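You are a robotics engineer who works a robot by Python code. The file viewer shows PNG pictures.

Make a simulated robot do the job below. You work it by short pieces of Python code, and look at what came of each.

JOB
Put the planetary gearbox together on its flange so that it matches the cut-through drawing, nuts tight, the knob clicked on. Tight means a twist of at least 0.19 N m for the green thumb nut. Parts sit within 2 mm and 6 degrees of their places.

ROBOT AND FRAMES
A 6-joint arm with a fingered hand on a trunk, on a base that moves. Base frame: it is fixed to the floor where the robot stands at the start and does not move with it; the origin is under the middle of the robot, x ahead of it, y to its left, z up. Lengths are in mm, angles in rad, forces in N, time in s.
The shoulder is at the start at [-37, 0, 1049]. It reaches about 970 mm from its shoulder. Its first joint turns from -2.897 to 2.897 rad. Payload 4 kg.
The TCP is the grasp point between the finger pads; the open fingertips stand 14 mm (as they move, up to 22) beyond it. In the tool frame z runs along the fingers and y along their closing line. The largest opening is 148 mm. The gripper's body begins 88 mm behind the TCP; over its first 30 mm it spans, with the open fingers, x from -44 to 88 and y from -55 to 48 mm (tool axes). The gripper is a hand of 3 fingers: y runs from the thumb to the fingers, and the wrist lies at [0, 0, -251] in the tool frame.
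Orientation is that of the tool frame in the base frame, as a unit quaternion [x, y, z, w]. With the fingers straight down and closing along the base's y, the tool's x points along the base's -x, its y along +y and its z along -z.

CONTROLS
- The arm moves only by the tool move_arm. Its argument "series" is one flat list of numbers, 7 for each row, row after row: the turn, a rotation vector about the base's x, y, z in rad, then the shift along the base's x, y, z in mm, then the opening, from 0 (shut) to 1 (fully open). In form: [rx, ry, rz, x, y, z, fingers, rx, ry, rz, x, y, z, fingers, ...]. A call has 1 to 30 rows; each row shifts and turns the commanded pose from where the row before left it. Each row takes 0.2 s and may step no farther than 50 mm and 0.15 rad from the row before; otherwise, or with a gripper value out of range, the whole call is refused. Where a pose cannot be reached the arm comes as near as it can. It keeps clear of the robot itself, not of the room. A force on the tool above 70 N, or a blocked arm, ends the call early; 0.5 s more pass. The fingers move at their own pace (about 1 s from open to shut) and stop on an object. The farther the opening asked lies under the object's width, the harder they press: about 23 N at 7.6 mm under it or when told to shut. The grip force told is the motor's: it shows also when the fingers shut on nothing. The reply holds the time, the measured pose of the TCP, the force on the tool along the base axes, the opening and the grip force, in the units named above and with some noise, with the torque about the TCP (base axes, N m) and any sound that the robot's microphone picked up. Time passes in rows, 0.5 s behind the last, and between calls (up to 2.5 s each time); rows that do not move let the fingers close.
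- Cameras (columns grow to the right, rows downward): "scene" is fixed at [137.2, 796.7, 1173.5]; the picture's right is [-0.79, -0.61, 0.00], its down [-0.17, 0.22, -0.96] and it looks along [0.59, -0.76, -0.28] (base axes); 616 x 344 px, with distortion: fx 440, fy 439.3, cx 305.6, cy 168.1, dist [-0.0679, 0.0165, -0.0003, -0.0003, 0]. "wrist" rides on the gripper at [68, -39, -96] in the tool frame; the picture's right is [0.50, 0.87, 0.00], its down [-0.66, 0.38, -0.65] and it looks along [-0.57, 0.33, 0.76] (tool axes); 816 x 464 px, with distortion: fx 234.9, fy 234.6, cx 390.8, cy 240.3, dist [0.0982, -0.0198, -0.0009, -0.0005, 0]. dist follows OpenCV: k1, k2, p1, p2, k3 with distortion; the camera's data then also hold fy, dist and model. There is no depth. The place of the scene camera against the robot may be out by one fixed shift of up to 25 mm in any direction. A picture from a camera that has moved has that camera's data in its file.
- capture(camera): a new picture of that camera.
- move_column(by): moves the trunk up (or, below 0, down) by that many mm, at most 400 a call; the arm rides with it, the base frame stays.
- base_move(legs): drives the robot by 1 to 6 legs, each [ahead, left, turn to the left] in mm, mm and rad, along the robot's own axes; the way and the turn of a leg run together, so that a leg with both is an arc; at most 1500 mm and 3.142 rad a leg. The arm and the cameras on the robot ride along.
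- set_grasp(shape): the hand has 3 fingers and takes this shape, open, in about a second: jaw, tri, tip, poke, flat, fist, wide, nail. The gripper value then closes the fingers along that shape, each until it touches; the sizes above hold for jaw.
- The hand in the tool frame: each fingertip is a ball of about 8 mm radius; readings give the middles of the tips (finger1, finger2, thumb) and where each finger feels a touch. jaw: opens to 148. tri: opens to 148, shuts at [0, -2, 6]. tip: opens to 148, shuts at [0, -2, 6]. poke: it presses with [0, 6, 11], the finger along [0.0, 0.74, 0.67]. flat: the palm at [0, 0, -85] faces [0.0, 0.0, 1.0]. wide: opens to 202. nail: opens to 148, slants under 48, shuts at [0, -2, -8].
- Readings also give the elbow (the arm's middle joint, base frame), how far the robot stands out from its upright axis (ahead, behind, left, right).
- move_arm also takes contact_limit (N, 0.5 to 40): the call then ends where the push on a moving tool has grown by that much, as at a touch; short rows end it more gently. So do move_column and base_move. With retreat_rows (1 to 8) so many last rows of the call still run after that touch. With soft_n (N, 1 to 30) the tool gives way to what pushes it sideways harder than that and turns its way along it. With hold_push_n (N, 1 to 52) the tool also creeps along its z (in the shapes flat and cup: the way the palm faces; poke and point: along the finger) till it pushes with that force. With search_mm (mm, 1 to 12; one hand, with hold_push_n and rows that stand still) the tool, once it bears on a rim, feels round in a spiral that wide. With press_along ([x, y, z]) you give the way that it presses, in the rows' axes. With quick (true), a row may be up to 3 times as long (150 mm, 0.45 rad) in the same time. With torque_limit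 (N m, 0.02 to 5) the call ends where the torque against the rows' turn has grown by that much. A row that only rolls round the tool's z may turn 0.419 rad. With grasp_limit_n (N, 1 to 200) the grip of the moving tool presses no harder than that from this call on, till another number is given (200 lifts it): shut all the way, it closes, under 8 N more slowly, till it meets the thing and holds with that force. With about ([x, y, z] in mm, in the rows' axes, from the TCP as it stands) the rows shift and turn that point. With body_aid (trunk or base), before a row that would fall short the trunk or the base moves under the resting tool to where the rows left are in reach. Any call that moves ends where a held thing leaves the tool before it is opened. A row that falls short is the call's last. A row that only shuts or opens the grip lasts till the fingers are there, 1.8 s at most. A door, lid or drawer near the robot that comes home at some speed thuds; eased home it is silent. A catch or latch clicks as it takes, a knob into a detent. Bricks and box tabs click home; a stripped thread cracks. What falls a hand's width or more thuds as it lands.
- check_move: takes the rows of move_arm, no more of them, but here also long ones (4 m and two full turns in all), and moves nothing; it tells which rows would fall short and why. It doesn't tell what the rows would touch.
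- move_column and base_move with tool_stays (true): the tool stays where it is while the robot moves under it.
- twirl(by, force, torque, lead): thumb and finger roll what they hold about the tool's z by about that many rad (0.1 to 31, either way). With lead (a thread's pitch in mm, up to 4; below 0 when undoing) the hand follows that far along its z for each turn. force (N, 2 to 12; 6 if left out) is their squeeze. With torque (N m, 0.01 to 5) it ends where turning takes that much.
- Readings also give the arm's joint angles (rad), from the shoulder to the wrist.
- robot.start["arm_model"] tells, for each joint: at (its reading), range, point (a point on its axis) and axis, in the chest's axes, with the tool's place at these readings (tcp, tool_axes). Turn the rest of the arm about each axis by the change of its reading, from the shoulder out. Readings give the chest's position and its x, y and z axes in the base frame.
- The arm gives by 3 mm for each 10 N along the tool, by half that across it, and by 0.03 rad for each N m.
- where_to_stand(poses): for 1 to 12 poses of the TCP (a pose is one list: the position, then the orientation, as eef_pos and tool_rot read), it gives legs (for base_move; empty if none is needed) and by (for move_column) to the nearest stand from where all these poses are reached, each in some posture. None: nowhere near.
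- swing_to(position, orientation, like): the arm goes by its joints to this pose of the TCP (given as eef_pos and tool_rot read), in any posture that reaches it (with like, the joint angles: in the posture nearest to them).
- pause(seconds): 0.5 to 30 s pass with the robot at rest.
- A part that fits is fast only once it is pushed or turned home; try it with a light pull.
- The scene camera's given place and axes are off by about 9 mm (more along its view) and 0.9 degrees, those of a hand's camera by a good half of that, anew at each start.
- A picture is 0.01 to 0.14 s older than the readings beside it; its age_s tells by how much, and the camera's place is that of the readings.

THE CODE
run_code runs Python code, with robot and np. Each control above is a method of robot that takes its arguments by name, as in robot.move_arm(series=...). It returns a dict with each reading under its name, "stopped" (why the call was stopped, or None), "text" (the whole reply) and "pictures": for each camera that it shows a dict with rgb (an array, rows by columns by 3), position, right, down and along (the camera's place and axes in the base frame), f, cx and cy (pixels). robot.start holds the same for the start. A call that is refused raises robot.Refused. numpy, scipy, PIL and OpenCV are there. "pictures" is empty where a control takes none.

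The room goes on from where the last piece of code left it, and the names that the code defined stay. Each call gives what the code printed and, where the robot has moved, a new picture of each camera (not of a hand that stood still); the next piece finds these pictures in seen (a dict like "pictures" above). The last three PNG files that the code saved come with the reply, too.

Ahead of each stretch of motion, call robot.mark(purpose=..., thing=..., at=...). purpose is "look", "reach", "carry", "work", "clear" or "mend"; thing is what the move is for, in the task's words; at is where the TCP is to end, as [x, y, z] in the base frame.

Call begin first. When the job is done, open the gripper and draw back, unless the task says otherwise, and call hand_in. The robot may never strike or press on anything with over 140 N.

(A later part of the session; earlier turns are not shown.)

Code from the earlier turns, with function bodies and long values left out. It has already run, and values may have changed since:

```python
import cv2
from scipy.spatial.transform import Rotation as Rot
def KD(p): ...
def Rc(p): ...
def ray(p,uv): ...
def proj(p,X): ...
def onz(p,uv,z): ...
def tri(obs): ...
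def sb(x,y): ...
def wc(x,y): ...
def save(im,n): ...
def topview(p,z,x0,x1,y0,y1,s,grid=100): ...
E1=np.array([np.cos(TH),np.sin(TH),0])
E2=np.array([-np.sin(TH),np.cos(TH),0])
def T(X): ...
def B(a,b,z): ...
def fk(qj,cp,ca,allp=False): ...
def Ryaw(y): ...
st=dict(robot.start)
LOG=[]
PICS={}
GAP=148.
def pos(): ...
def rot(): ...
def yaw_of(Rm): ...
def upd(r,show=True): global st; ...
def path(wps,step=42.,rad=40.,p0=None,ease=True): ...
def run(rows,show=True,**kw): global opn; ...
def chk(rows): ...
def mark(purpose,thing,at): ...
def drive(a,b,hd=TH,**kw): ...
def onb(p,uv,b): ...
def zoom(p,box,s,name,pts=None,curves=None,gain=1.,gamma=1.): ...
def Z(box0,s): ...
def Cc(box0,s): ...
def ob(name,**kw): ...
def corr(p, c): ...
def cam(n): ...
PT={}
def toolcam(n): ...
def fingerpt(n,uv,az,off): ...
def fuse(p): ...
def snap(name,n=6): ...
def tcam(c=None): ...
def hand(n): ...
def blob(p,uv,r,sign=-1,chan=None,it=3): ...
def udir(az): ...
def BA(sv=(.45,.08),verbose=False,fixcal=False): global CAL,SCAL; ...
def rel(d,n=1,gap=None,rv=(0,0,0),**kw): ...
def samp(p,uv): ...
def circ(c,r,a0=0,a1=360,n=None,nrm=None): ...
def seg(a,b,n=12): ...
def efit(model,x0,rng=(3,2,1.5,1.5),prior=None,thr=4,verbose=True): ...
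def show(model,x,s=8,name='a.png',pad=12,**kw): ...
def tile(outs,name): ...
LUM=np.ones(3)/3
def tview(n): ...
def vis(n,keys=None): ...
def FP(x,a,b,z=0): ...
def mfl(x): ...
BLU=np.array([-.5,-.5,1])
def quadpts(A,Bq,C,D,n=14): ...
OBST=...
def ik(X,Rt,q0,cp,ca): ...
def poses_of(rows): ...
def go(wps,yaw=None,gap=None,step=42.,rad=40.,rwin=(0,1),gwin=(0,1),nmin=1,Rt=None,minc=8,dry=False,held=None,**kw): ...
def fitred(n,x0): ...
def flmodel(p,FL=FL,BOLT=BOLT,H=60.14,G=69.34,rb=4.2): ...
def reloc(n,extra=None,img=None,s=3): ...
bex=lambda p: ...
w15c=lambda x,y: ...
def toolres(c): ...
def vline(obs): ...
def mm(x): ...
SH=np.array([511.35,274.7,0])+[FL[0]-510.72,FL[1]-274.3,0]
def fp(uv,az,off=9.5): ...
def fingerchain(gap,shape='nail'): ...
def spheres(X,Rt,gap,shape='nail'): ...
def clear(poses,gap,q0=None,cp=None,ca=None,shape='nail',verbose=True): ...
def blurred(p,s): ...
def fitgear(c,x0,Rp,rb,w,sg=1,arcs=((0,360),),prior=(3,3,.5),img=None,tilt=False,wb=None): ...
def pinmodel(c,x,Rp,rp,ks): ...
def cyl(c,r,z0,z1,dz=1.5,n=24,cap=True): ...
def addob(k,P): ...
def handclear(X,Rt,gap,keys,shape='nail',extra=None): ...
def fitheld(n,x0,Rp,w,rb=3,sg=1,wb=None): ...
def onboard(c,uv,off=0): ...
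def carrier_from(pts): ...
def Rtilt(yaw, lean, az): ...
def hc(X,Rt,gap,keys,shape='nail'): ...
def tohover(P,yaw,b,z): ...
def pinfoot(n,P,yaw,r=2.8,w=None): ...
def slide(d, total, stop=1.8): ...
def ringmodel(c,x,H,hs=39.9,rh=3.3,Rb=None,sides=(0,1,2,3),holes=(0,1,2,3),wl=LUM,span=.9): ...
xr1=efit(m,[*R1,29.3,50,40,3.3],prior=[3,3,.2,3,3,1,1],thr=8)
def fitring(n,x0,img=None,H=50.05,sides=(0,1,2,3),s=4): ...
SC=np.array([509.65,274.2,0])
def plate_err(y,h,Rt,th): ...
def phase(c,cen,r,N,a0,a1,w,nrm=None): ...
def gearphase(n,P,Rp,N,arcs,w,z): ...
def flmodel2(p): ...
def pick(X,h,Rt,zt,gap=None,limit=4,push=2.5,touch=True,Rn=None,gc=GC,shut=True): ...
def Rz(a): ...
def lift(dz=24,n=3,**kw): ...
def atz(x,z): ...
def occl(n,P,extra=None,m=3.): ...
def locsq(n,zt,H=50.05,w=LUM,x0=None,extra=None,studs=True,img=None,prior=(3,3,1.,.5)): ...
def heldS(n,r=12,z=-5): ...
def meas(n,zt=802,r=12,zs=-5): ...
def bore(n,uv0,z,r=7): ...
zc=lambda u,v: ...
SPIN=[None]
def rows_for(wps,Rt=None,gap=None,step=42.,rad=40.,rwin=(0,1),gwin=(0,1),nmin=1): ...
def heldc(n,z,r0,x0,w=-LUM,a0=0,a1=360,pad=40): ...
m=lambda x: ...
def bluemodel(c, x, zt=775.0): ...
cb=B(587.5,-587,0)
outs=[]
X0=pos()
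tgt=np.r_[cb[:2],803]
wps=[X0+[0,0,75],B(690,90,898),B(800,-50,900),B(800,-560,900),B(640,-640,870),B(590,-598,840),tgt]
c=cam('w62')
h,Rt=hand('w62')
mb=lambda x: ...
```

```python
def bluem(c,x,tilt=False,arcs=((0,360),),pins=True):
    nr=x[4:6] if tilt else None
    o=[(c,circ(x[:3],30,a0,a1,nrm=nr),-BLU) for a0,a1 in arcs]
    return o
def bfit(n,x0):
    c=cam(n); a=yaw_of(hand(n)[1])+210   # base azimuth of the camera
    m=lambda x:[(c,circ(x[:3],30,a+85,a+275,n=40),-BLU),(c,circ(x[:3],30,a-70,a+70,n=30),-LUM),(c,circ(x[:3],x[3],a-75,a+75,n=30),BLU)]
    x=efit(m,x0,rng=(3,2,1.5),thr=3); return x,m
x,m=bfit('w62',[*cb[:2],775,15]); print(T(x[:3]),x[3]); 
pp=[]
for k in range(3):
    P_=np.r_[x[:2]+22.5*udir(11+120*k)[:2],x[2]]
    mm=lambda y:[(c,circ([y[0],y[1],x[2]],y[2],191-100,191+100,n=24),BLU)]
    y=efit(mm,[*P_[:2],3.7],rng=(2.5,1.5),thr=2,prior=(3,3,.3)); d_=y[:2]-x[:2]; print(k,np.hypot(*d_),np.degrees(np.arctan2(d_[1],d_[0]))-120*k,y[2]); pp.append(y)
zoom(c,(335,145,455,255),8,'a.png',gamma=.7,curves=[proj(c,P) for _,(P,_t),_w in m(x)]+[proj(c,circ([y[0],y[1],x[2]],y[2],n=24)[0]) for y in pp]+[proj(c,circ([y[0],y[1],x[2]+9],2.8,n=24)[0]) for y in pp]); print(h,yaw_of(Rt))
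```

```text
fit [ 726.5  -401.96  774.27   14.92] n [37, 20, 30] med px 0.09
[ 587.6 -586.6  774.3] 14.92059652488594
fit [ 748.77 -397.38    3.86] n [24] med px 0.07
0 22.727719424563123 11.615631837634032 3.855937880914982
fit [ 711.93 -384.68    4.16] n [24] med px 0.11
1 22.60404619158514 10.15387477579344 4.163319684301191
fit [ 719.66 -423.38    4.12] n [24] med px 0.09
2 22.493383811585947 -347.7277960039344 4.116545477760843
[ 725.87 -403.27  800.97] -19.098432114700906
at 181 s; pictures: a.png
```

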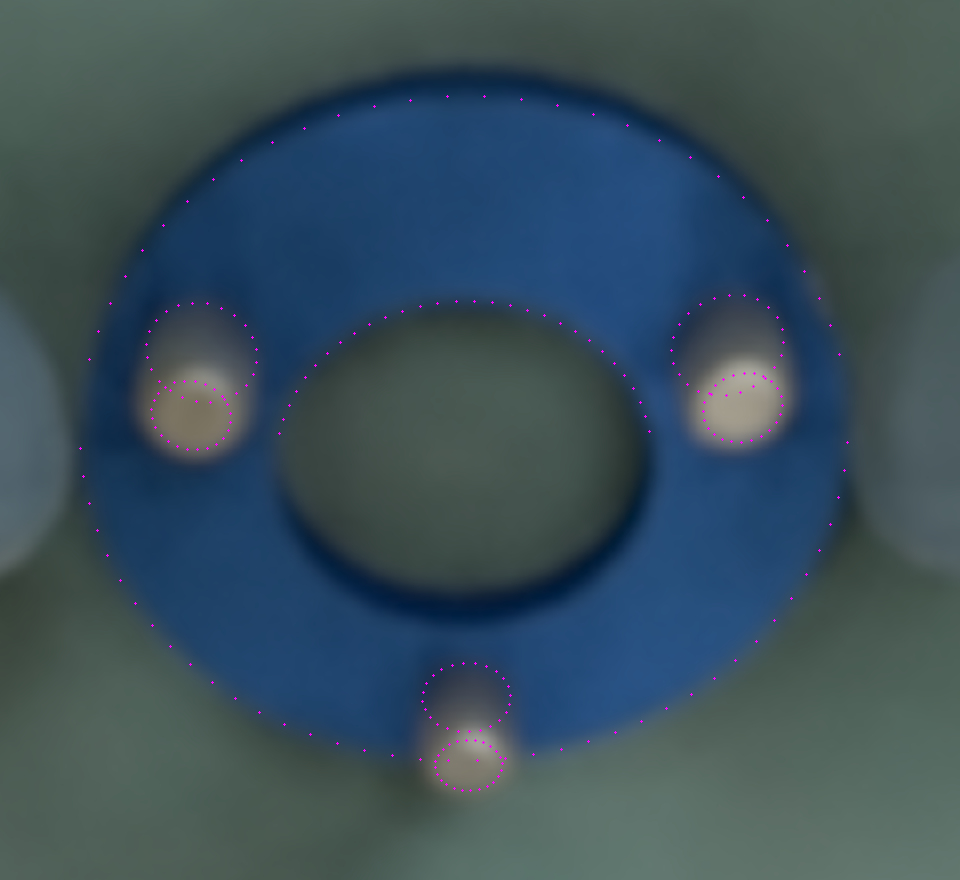

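```python
XB=x[:3].copy()
r=pick(XB,h,Rt,776.6,gap=58,touch=False,shut=False,Rn=Ryaw(-18.7))
p=snap('w63'); c=cam('w63'); h,Rt=hand('w63')
def bfit2(n,x0,tilt=False,img=None):
    t=tview(n); nr=(lambda x:x[3:5]) if tilt else (lambda x:None)
    m=lambda x:[(t,circ(x[:3],30,a0,a1,nrm=nr(x)),BLU) for a0,a1 in ((62,120),(180,238))]+[(t,circ(x[:3],30,-65,5,nrm=nr(x)),LUM),(t,circ(x[:3],14.92,-95,35,nrm=nr(x)),-BLU),(t,circ(x[:3],14.92,95,205,nrm=nr(x)),-LUM)]
    x=efit(m,x0,rng=(3,2,1.5),thr=3); return x,show(m,x,7,img,gamma=.7)
y,im=bfit2('w63',[0,-.6,2.3],img='a.png')
```

```text
correct [0.83 1.88] down -24.372557180533363 turn [-0.24 -0.08  0.4 ]
t182.2 pos [727.5, -401.6, 779.3] T [ 588.6 -586.6  779.3] yaw -18.5 tilt [ 0.09 -0.13] F [0.6, -1.0, -1.0] M [0.0, 0.02, 0.06] gap 57.2 grip 0.0 stop None
   > joints allow a turn about the tool's z of: [5.236, -0.873]
fit [ 0.84 -0.73  3.53] n [9, 9, 11, 21, 18] med px 0.08
at 182 s; pictures: scene, wrist, a.png
```

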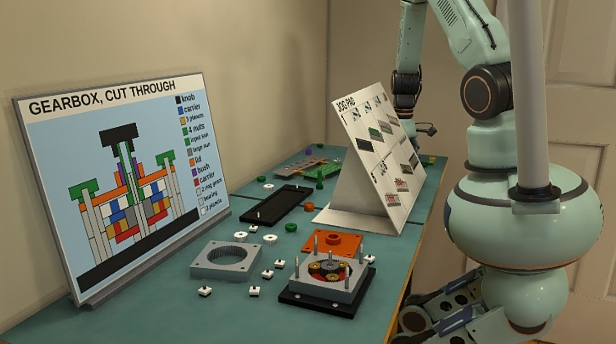

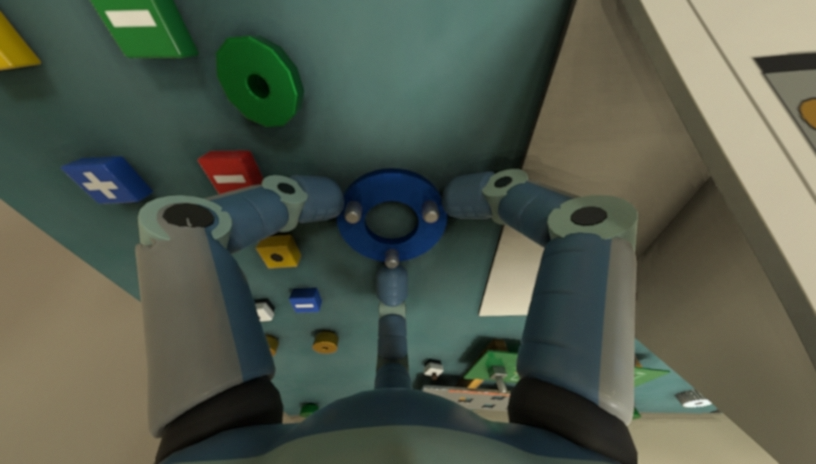

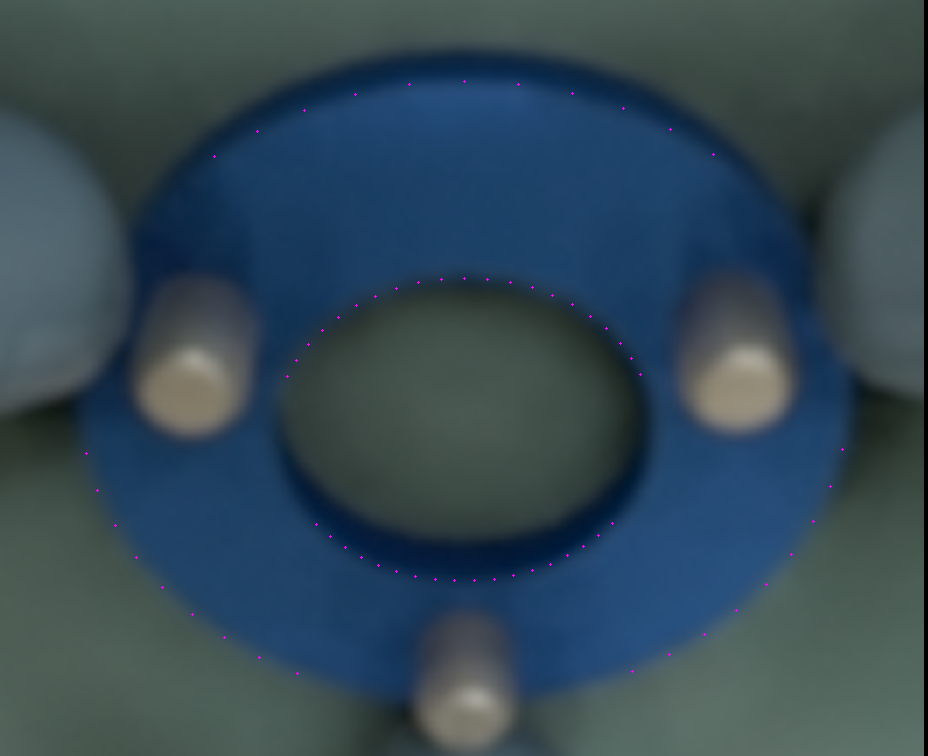

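```python
d=Rt@np.array([.7,-.1,1.2])
run([[0,0,0,*d,58/GAP],[0,0,0,0,0,0,0],[0,0,0,0,0,0,0]],grasp_limit_n=3.5)
print(st['fingertips'])
p=snap('w64'); y,im=bfit2('w64',[0,-.6,2.3,0,0],tilt=True,img='a.png')
```

```text
t183.4 pos [726.7, -402.0, 778.6] T [ 587.7 -586.7  778.6] yaw -18.5 tilt [ 0.19 -0.26] F [-0.3, 0.5, 1.6] M [0.0, 0.02, -0.01] gap 51.1 grip 3.4 stop None
   > mean force: [0.51, 0.01, 1.62]
   > touch: [[25.3, 14.0, 0.3], [-26.9, 13.9, 0.7], [0.3, -29.8, 0.5]]
   > joints allow a turn about the tool's z of: [5.236, -0.873]
[[29.8, 17.5, -6.1], [-29.6, 16.6, -6.4], [-0.5, -34.2, -4.0]]
fit [ 0.33 -0.93  1.84  0.01  0.03] n [9, 9, 10, 21, 18] med px 0.08
at 183 s; pictures: scene, wrist, a.png
```

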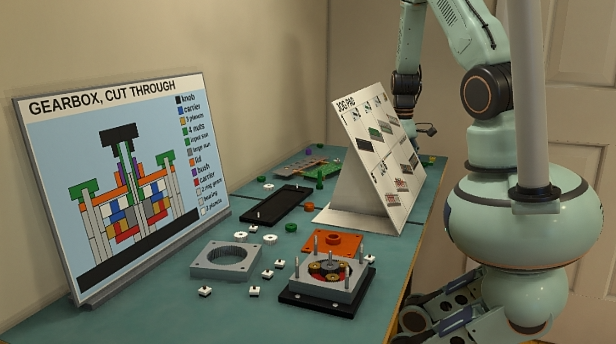

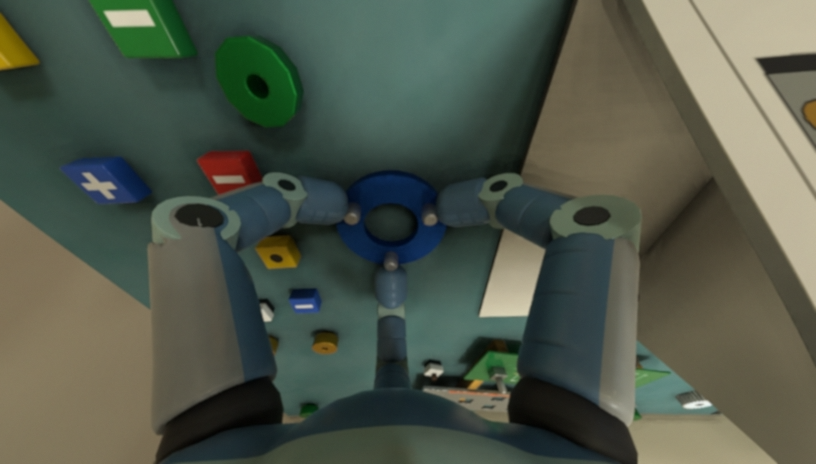

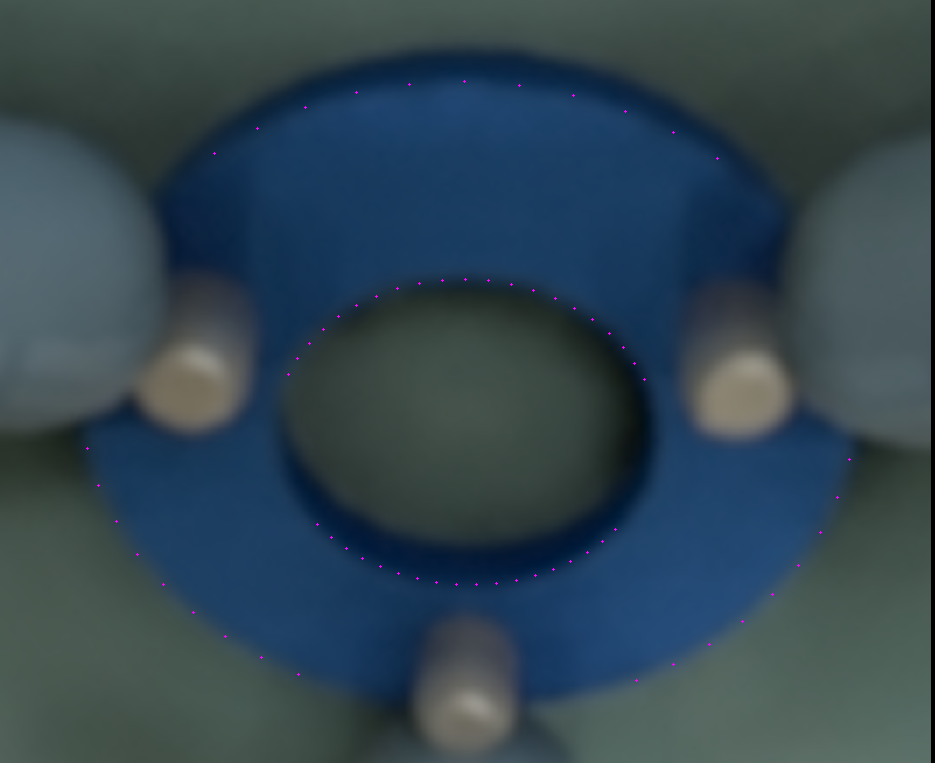

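```python
mark('carry','blue carrier',np.r_[SH[:2],813.5])
run([[0,0,0,0,0,z_,0] for z_ in (1,1.5,2.5,4,6)])
print(st['fingertips'])
p=snap('w65'); y,im=bfit2('w65',y,tilt=True,img='a.png')
```

```text
t184.8 pos [726.6, -401.3, 792.6] T [ 587.8 -586.   792.6] yaw -18.5 tilt [ 0.21 -0.15] F [-0.4, -0.3, 0.3] M [-0.01, 0.0, 0.03] gap 51.0 grip 3.4 stop None
   > touch: [[25.2, 12.7, -2.0], [-24.2, 14.4, -0.1], [-0.4, -28.7, 0.3]]
   > joints allow a turn about the tool's z of: [5.061, -0.873]
[[29.1, 15.3, -6.9], [-29.6, 16.6, -6.4], [-0.5, -34.2, -4.0]]
fit [ 0.54 -1.    2.23  0.    0.05] n [9, 9, 6, 21, 18] med px 0.07
at 185 s; pictures: scene, wrist, a.png
```

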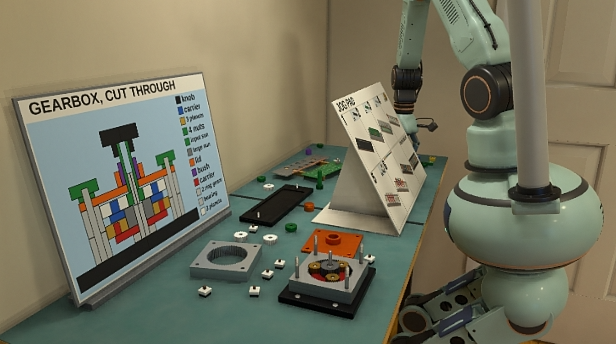

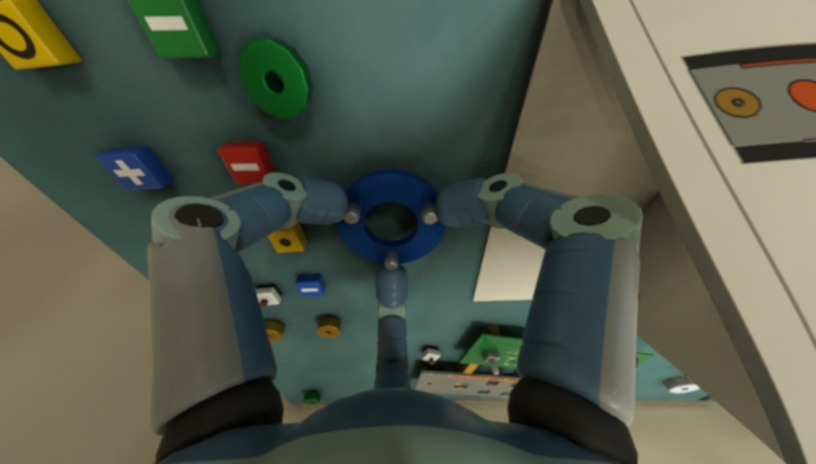

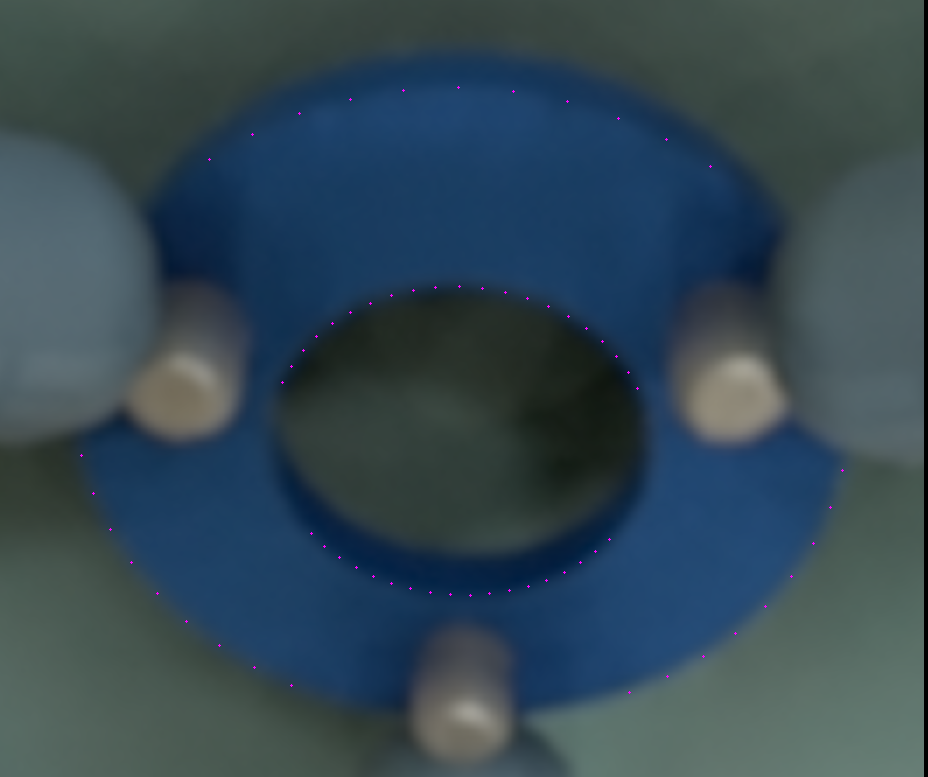

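```python
def level(y,yaw):
    # hand orientation that makes a held disc with tool-frame normal (y3,y4,1) level
    return Ryaw(yaw)@Rot.from_rotvec([-y[4],y[3],0]).as_matrix().T
RL=level(y,106); print(RL@np.array([y[3],y[4],1]))
X0=pos(); tgt=np.r_[SH[:2],836]-np.r_[(RL@y[:3])[:2],0]
wps=[X0+B(0,-8,40),B(640,-650,875),B(810,-560,905),B(810,-50,905),B(660,100,900),tgt+[0,0,45],tgt]
go(wps,Rt=RL,rwin=(.25,.88),held=51,step=46,minc=4)
e,Rt,ib=meas('w66',r=32,zs=4); y,im=bfit2('w66',y,tilt=True)
tile([ib,im],'a.png'); nn=Rt@np.array([y[3],y[4],1]); print('hand',e,'disc top',e+Rt@y[:3],'normal',nn)
```

```text
[ 0.  0. -1.]
ik err 0.0 q [-1.16  0.57  0.    1.79 -0.32  0.71 -1.74] {'card': (7.2, 'finger', 0), 'cardbase': (44.7, 'finger', 0), 'drawing': (45.8, 'finger', 18), 'studs': (5.5, 'finger', 27), 'shaft': (21.8, 'finger', 27), 'planets': (27.0, 'finger', 27), 'ring': (30.4, 'finger', 27)}
t190.8 pos [506.7, 275.0, 836.0] T [562.9 124.7 836. ] yaw 105.8 tilt [2.36 0.65] F [0.1, 0.0, -0.4] M [0.02, 0.01, -0.01] gap 51.0 grip 3.4 stop None
   > touch: [[25.0, 12.4, -0.7], [-25.0, 13.7, 0.3], [0.1, -30.3, 0.8]]
   > joints allow a turn about the tool's z of: [4.712, -1.222]
fit [509.18 274.87 802.06  16.21] n [27, 40] med px 0.09
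fit [ 0.14 -1.35  2.93 -0.02  0.05] n [9, 9, 11, 21, 18] med px 0.12
hand [-3.14  0.21 34.47] disc top [-1.69  0.48 31.6 ] normal [-0.01  0.01 -1.  ]
at 191 s; pictures: scene, wrist, a.png
```

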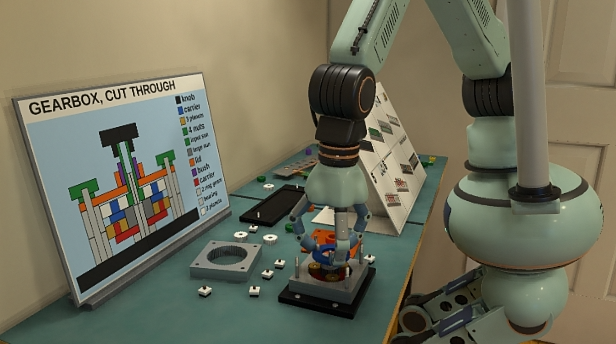

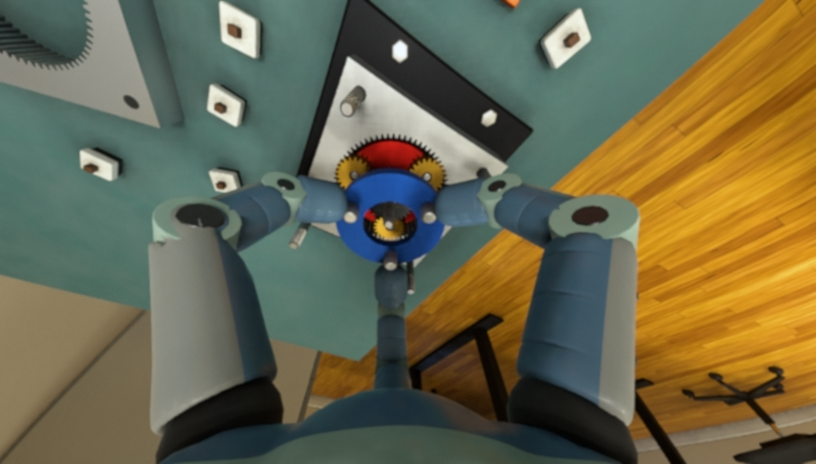

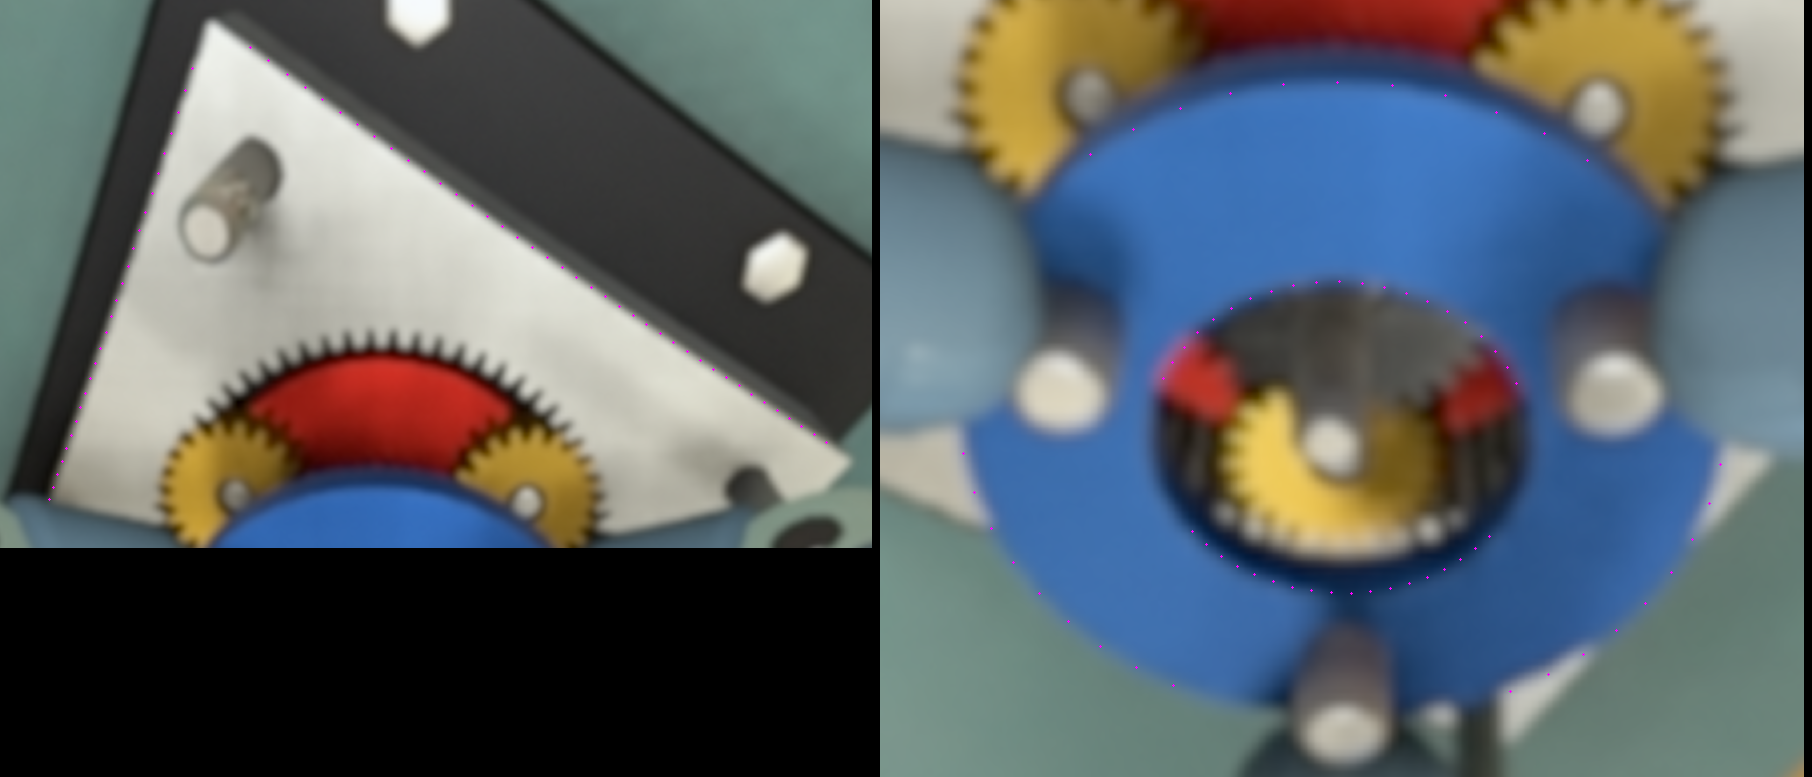

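```python
run([[0,0,0,1.6,-.7,-3,0],[0,0,0,.3,-.2,-5,0],[0,0,0,0,0,-5,0],[0,0,0,0,0,-2.3,0]],contact_limit=2.)
e,Rt,ib=meas('w67',r=32,zs=4); y,im=bfit2('w67',y,tilt=True)
tile([ib,im],'a.png'); nn=Rt@np.array([y[3],y[4],1]); print('hand',e,'disc top',e+Rt@y[:3],'normal',nn)
for n in ('w66','w67'):
    xr,_=locsq(n,802,extra=heldS(n,32,4),studs=False,prior=(3,3,3,.5)); c=cam(n); off=xr[:3]-np.r_[SC[:2],802]
    uv=blob(c,proj(c,np.r_[SH[:2],836]+off)[0],4,sign=1,chan=(0,0,1)); print(n,uv,onz(c,uv,836+off[2])[0]-xr[:3])
```

```text
t192.1 pos [508.7, 274.8, 820.6] T [564.7 123.9 820.6] yaw 105.8 tilt [2.36 0.65] F [0.1, -0.6, -0.8] M [0.0, -0.02, 0.03] gap 51.0 grip 3.5 stop None
   > touch: [[24.7, 12.6, -0.5], [-25.3, 14.0, 0.5], [-0.1, -30.4, 0.8]]
   > joints allow a turn about the tool's z of: [4.712, -1.222]
fit [509.25 274.58 802.16  16.21] n [22, 8, 4, 37] med px 0.01
fit [ 0.08 -1.38  3.25 -0.01  0.05] n [9, 9, 11, 21, 16] med px 0.11
hand [-0.52 -0.55 18.91] disc top [ 0.96 -0.22 15.72] normal [-0.01  0.01 -1.  ]
fit [509.18 274.87 802.06  16.21] n [27, 40] med px 0.09
w66 (np.float64(388.33917447924347), np.float64(224.36239526348413)) [ 0.34 -0.61 34.  ]
fit [509.25 274.58 802.16  16.21] n [22, 8, 4, 37] med px 0.01
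w67 (np.float64(389.41266235748674), np.float64(246.46086985686412)) [ 0.59 -0.62 34.  ]
at 192 s; pictures: scene, wrist, a.png
```

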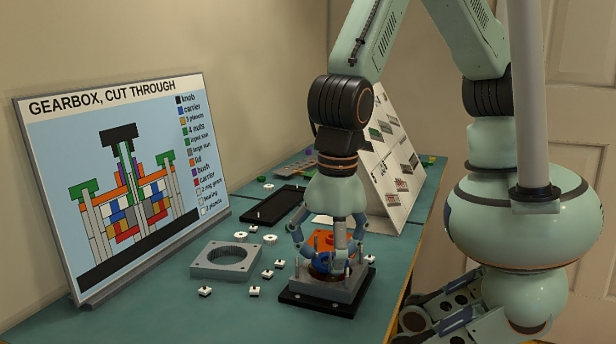

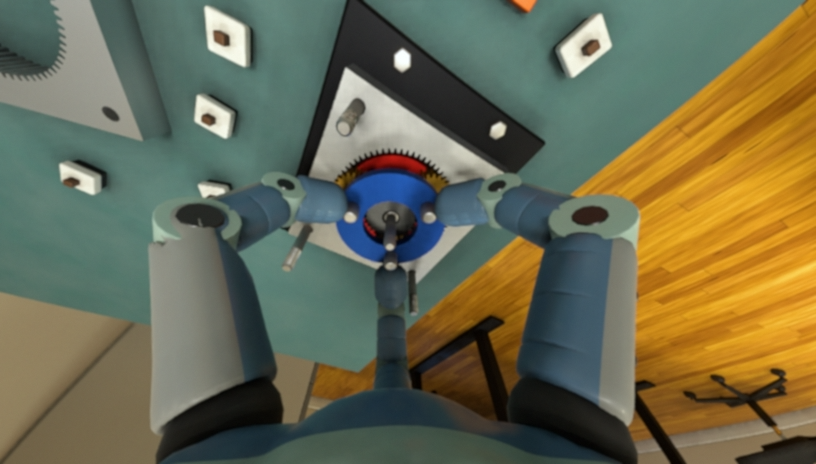

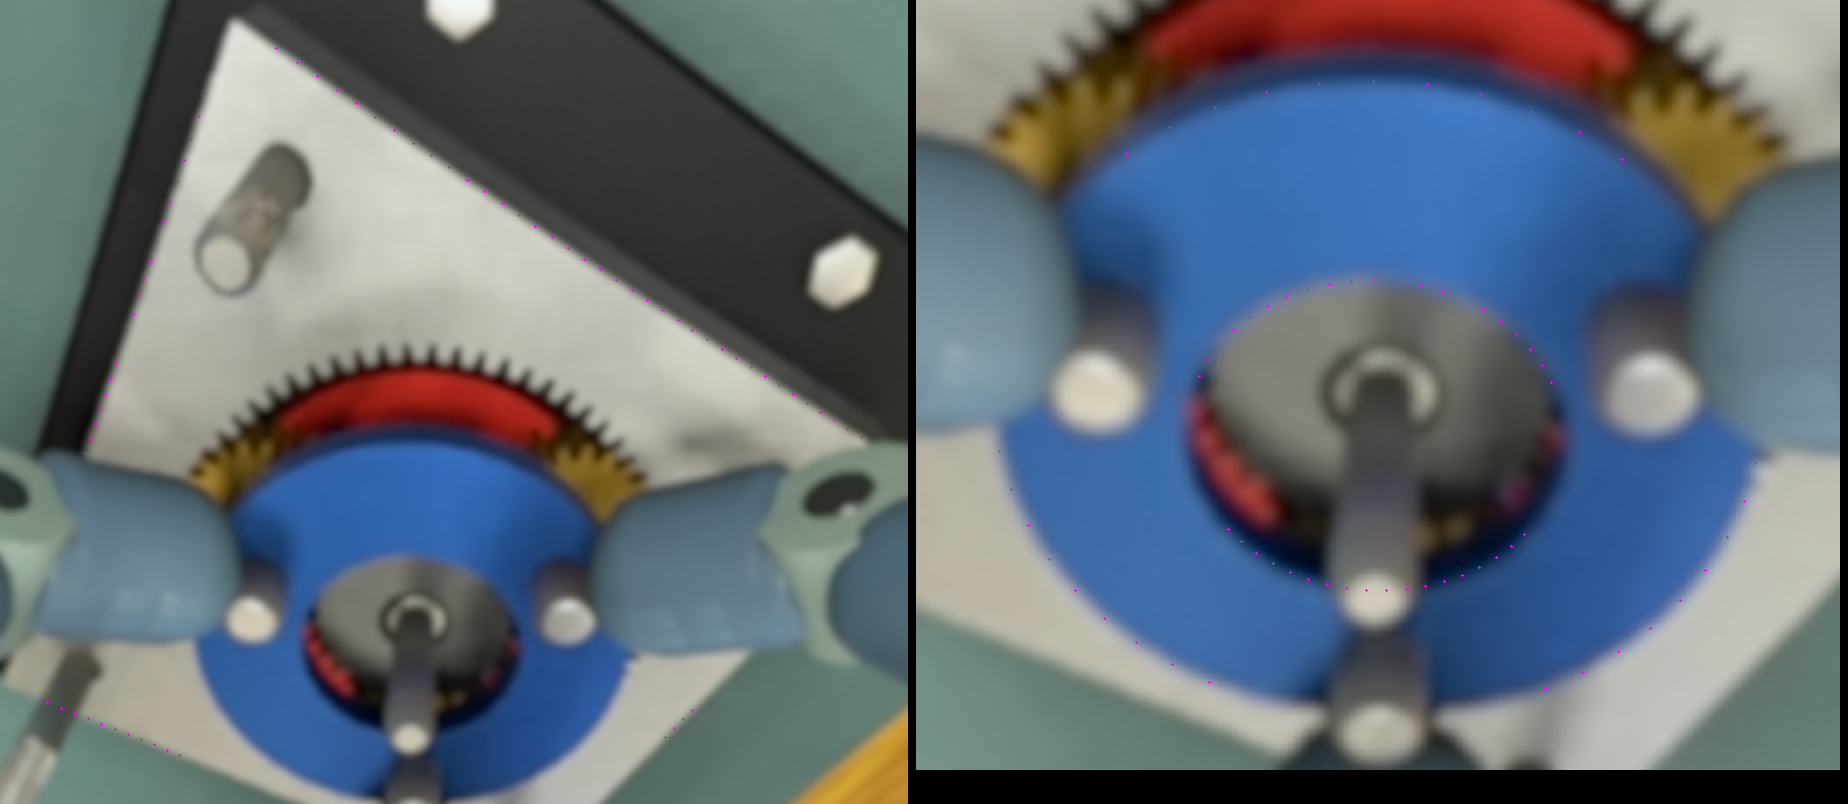

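```python
run([[0,0,0,-.5,-.2,-1.1,0]]+[[0,0,0,0,0,-1.1,0]]*6,contact_limit=1.8)
e,Rt,ib=meas('w68',r=32,zs=4); y,im=bfit2('w68',y,tilt=True)
tile([ib,im],'a.png'); nn=Rt@np.array([y[3],y[4],1]); print('hand',e,'disc top',e+Rt@y[:3],'normal',nn)
```

```text
t193.8 pos [510.0, 273.9, 814.4] T [565.7 122.7 814.4] yaw 105.8 tilt [2.36 0.65] F [-0.7, -0.8, -0.2] M [0.01, -0.02, 0.0] gap 51.0 grip 3.8 stop None
   > touch: [[25.0, 11.3, -1.9], [-24.9, 13.1, -0.2], [0.0, -30.8, 0.6]]
   > joints allow a turn about the tool's z of: [4.712, -1.222]
fit [509.7  274.52 802.11  16.2 ] n [20, 11, 26, 34] med px 0.03
fit [ 0.96 -1.77  1.81  0.01  0.04] n [9, 9, 11, 21, 15] med px 0.11
hand [-0.19 -0.99 11.81] disc top [ 1.85 -1.42 10.08] normal [ 0.01 -0.01 -1.  ]
at 194 s; pictures: scene, wrist, a.png
```

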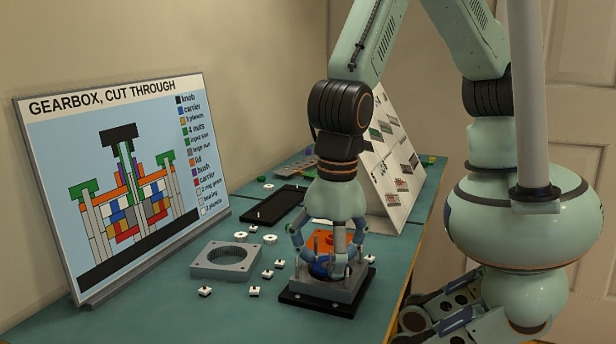

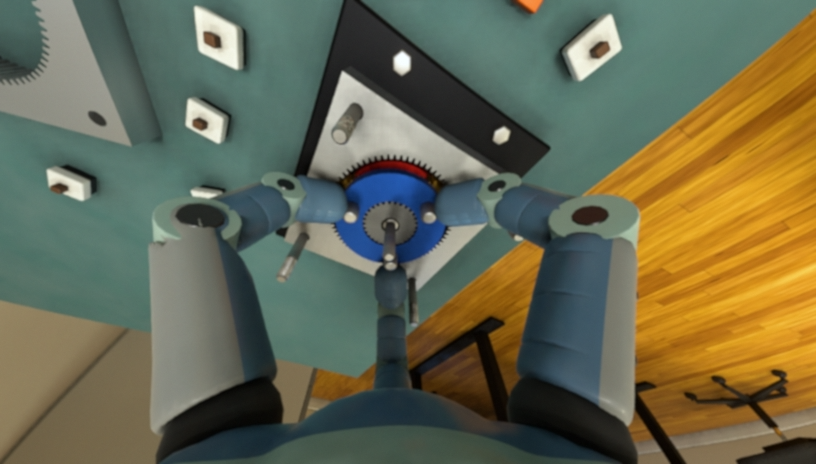

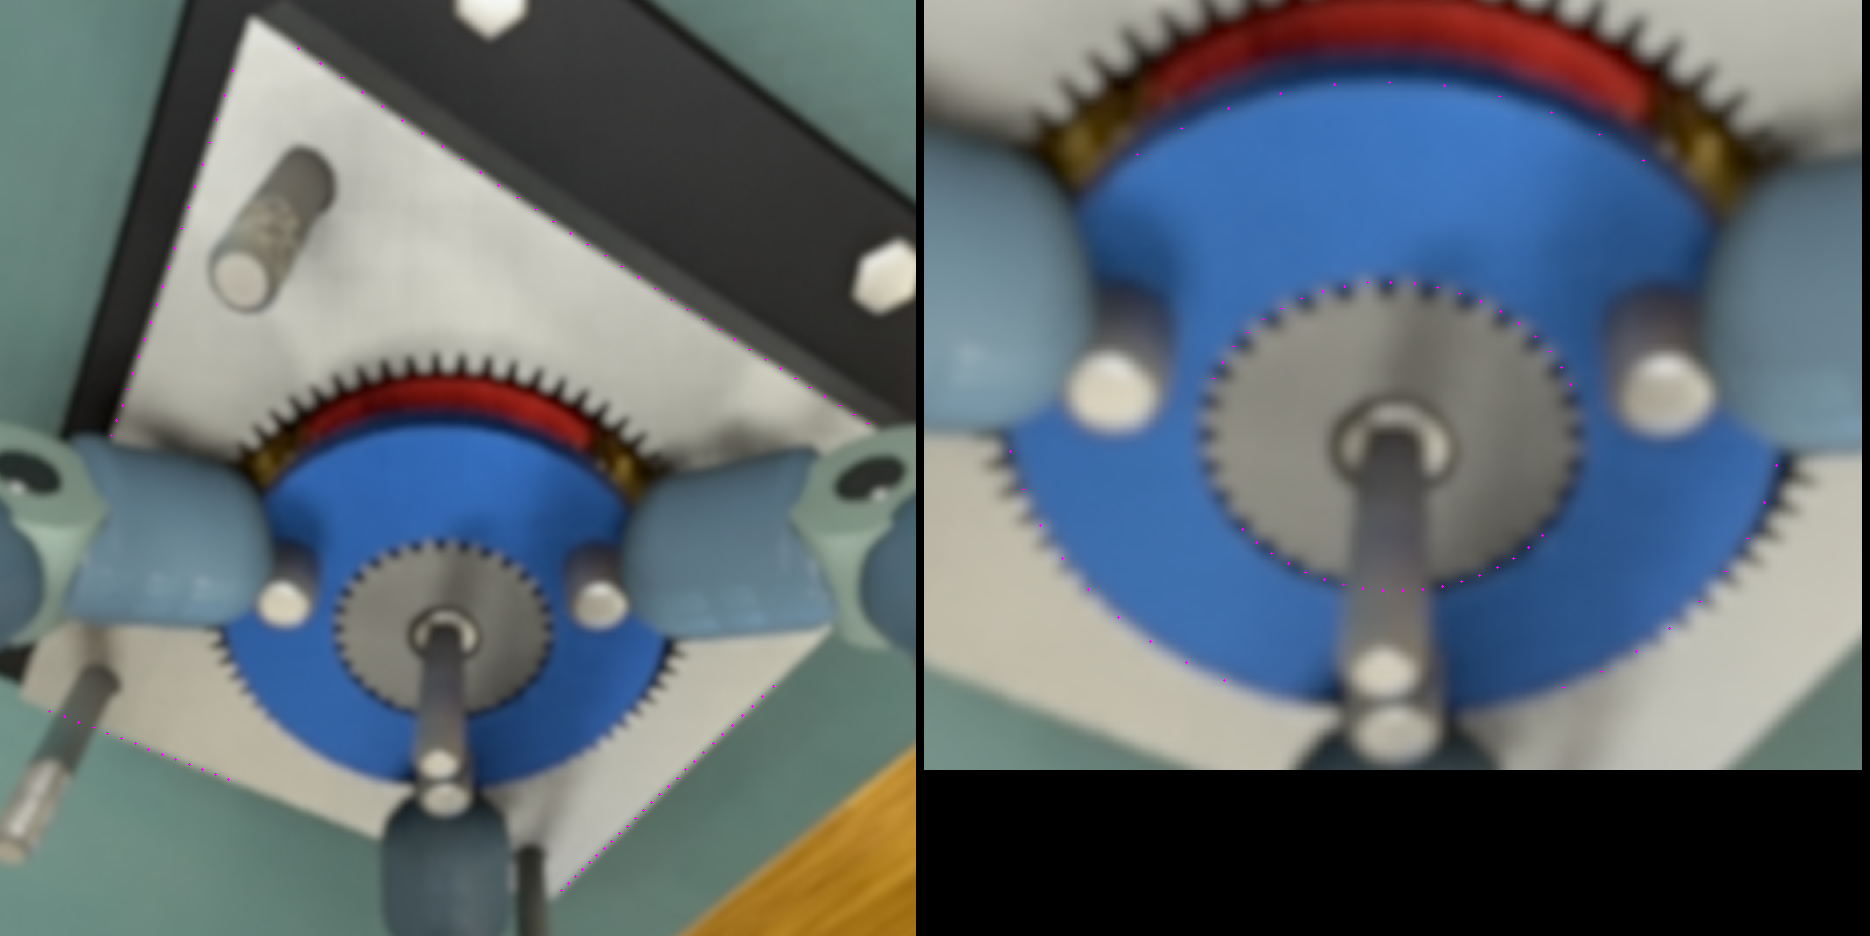

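```python
mark('clear','blue carrier',pos()+[0,0,4])
run([[0,0,0,0,0,1,57/GAP],[0,0,0,0,0,3,57/GAP]])
e,Rt,ib=meas('w69',r=32,zs=4); y,im=bfit2('w69',[0,-1.3,7,0,.04],tilt=True)
tile([ib,im],'a.png'); nn=Rt@np.array([y[3],y[4],1]); print('hand',e,'disc top',e+Rt@y[:3],'normal',nn)
c=cam('w68')
SW=onz(c,[(212,40),(200,124),(58,188),(599,49)],783)
print(T(SW)); print(xr1,T(xr1[:3]))
def ortho(n,a0,a1,b0,b1,z,s=3):
    c=cam(n); aa,bb=np.meshgrid(np.arange(a1,a0,-1/s),np.arange(b1,b0,-1/s),indexing='ij')
    P=aa[...,None]*E1+bb[...,None]*E2+[0,0,z]; Pf=P.reshape(-1,3); uv=proj(c,Pf); cc=(Pf-c['position'])@Rc(c).T
    uv[(cc[:,2]<1)|(np.hypot(cc[:,0],cc[:,1])>2.05*cc[:,2])]=-9; uv=uv.reshape(*aa.shape,2).astype(np.float32)
    o=cv2.remap(c['rgbf'],uv[...,0],uv[...,1],cv2.INTER_CUBIC); o=(255*(np.clip(o,0,255)/255)**.8).astype(np.uint8).copy()
    for a in range(int(np.ceil(a0/50))*50,int(a1),50): cv2.line(o,(0,int((a1-a)*s)),(12,int((a1-a)*s)),(255,255,0),1); cv2.putText(o,str(a),(14,int((a1-a)*s)+4),0,.4,(255,255,0))
    for b in range(int(np.ceil(b0/50))*50,int(b1),50): cv2.line(o,(int((b1-b)*s),0),(int((b1-b)*s),12),(255,255,0),1); cv2.putText(o,str(b),(int((b1-b)*s)-10,24),0,.4,(255,255,0))
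    return o
def near(P,dmax=300):
    o=[]
    for n in PICS:
        if n[0]!='w': continue
        c=cam(n); cc=Rc(c)@(P-c['position']); uv=proj(c,P)[0]
        if cc[2]>10 and np.hypot(*cc[:2])<1.8*cc[2] and 10<uv[0]<806 and 10<uv[1]<380 and np.linalg.norm(cc)<dmax and not occl(n,P[None])[0]: o.append((n,int(np.linalg.norm(cc)),int(c['position'][2])))
    return o
print(near(PT['wp1']),near(PT['wp2']),near(B(610,-25,775)))
```

```text
t194.7 pos [509.2, 273.8, 817.4] T [564.9 122.8 817.4] yaw 105.8 tilt [2.36 0.65] F [0.4, 0.2, -0.2] M [0.01, -0.03, 0.0] gap 54.9 grip 0.1 stop None
   > joints allow a turn about the tool's z of: [4.712, -1.222]
fit [509.26 274.58 802.38  16.14] n [20, 10, 10, 35] med px 0.04
fit [ 1.21 -1.63  6.18  0.02  0.03] n [9, 9, 11, 21, 0] med px 0.10
hand [-0.23 -0.96 15.4 ] disc top [ 1.93 -1.61  9.3 ] normal [ 0.01 -0.02 -1.  ]
[[667.9  96.1 783. ]
 [671.6 135.4 783. ]
 [740.1 219.7 783. ]
 [527.1  19.5 783. ]]
[692.8  327.94 790.61  29.2   50.05  39.8    2.81] [756.4 124.3 790.6]
[('w24', 264, 1005), ('w30', 256, 886)] [('w30', 248, 886), ('w31', 234, 863), ('w32', 241, 871), ('w33', 237, 869)] [('w41', 249, 967), ('w42', 242, 960), ('w43', 224, 936), ('w44', 213, 920), ('w45', 217, 924), ('w46', 206, 905), ('w47', 237, 953), ('w58', 227, 944), ('w59', 206, 915), ('w60', 197, 901), ('w61', 199, 903)]
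at 195 s; pictures: scene, wrist, a.png
```

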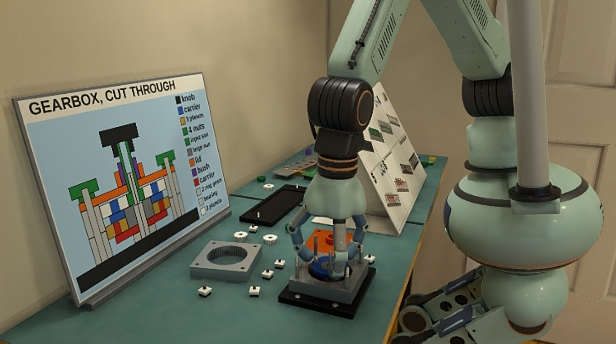

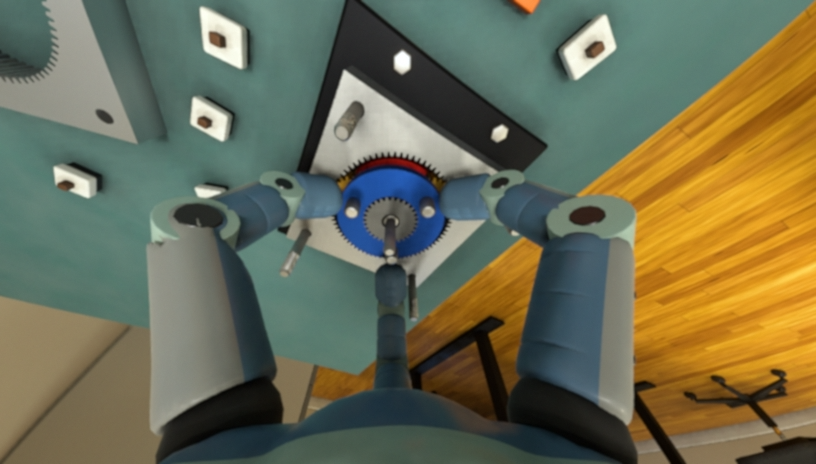

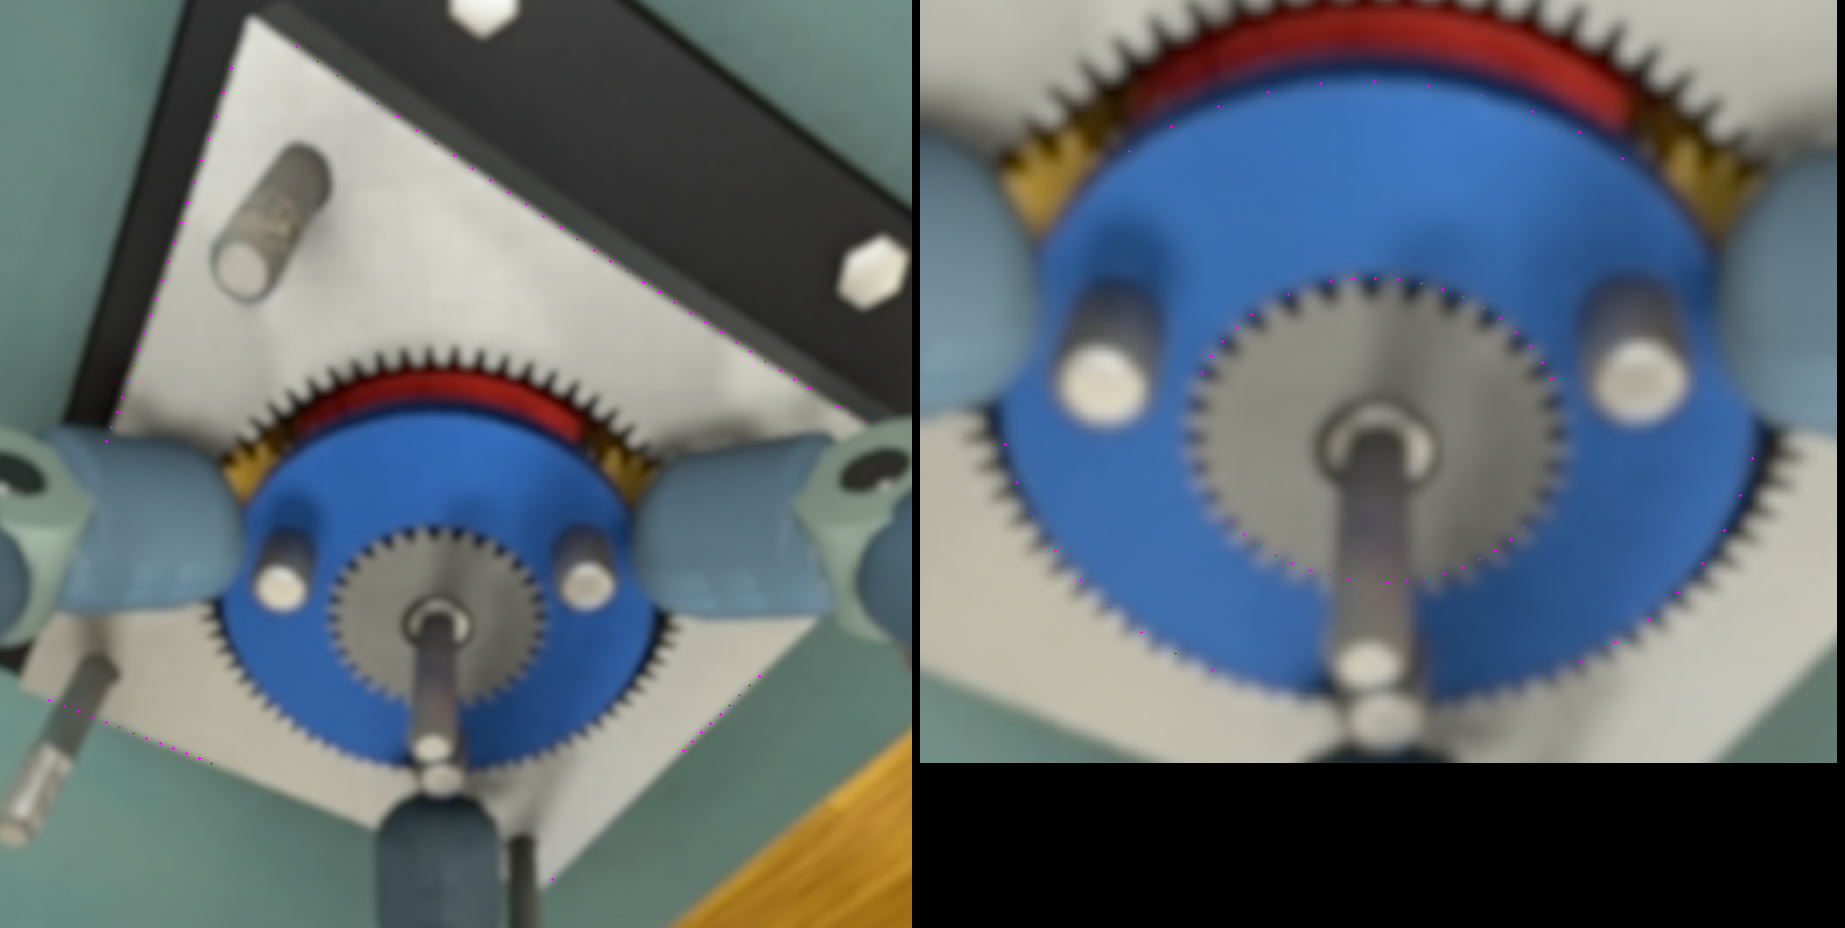

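```python
n='w69'; c=cam(n); h,Rt=hand(n); ro=h-e; SO=np.array([.25,-.3,0])
def zfit(c,cen,r,z0,arcs,w):
    m=lambda x:[(c,circ([cen[0]+x[1],cen[1]+x[2],x[0]],r+x[3],a0,a1),w) for a0,a1 in arcs]
    return efit(m,[z0,0,0,0],rng=(3,2,1.5),prior=(5,.1,.1,.2),thr=3),m
for nm,r_,z0,arcs,w in (('sun bore',5.1,9,((200,420),),LUM),('blue outer',30,7.5,((55,110),(165,220)),-BLU),('blue near',30,7.5,((285,345),),-LUM)):
    x_,m_=zfit(c,ro+SO,r_,ro[2]+z0,arcs,w); print(nm,x_[0]-ro[2]+802,x_[1:])
# pins
for k in range(3):
    P_=ro+SO+22.5*udir(15.8+120*k)+[0,0,17]; uv=blob(c,proj(c,P_)[0],5,sign=1,chan=(1,0,0)); print(k,uv,[np.round(onz(c,uv,ro[2]+z)[0]-ro,1) for z in (16,17,18)])
tile([ortho('w24',600,900,-120,160,779,2.6),ortho('w30',600,900,-120,160,779,2.6)],'a.png');
```

```text
fit [809.8    0.04   0.03   0.37] n [36] med px 0.10
sun bore 809.4259745827494 [0.04 0.03 0.37]
fit [807.88   0.37   0.02   1.18] n [9, 9] med px 0.08
blue outer 807.5039757924851 [0.37 0.02 1.18]
fit [807.88   0.41   0.01   0.05] n [10] med px 0.07
blue near 807.5071129622899 [0.41 0.01 0.05]
0 (np.float64(351.4863125201047), np.float64(212.3637826014165)) [array([22.1,  6.2, 16. ]), array([22.4,  5.5, 17. ]), array([22.7,  4.9, 18. ])]
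1 (np.float64(390.63389462997765), np.float64(259.193911302345)) [array([-15.6,  14.9,  16. ]), array([-14.9,  14.2,  17. ]), array([-14.3,  13.5,  18. ])]
2 (np.float64(429.2451819655137), np.float64(209.35757198027108)) [array([ -3.8, -24. ,  16. ]), array([ -3.2, -24.3,  17. ]), array([ -2.6, -24.6,  18. ])]
at 195 s; pictures: a.png
```

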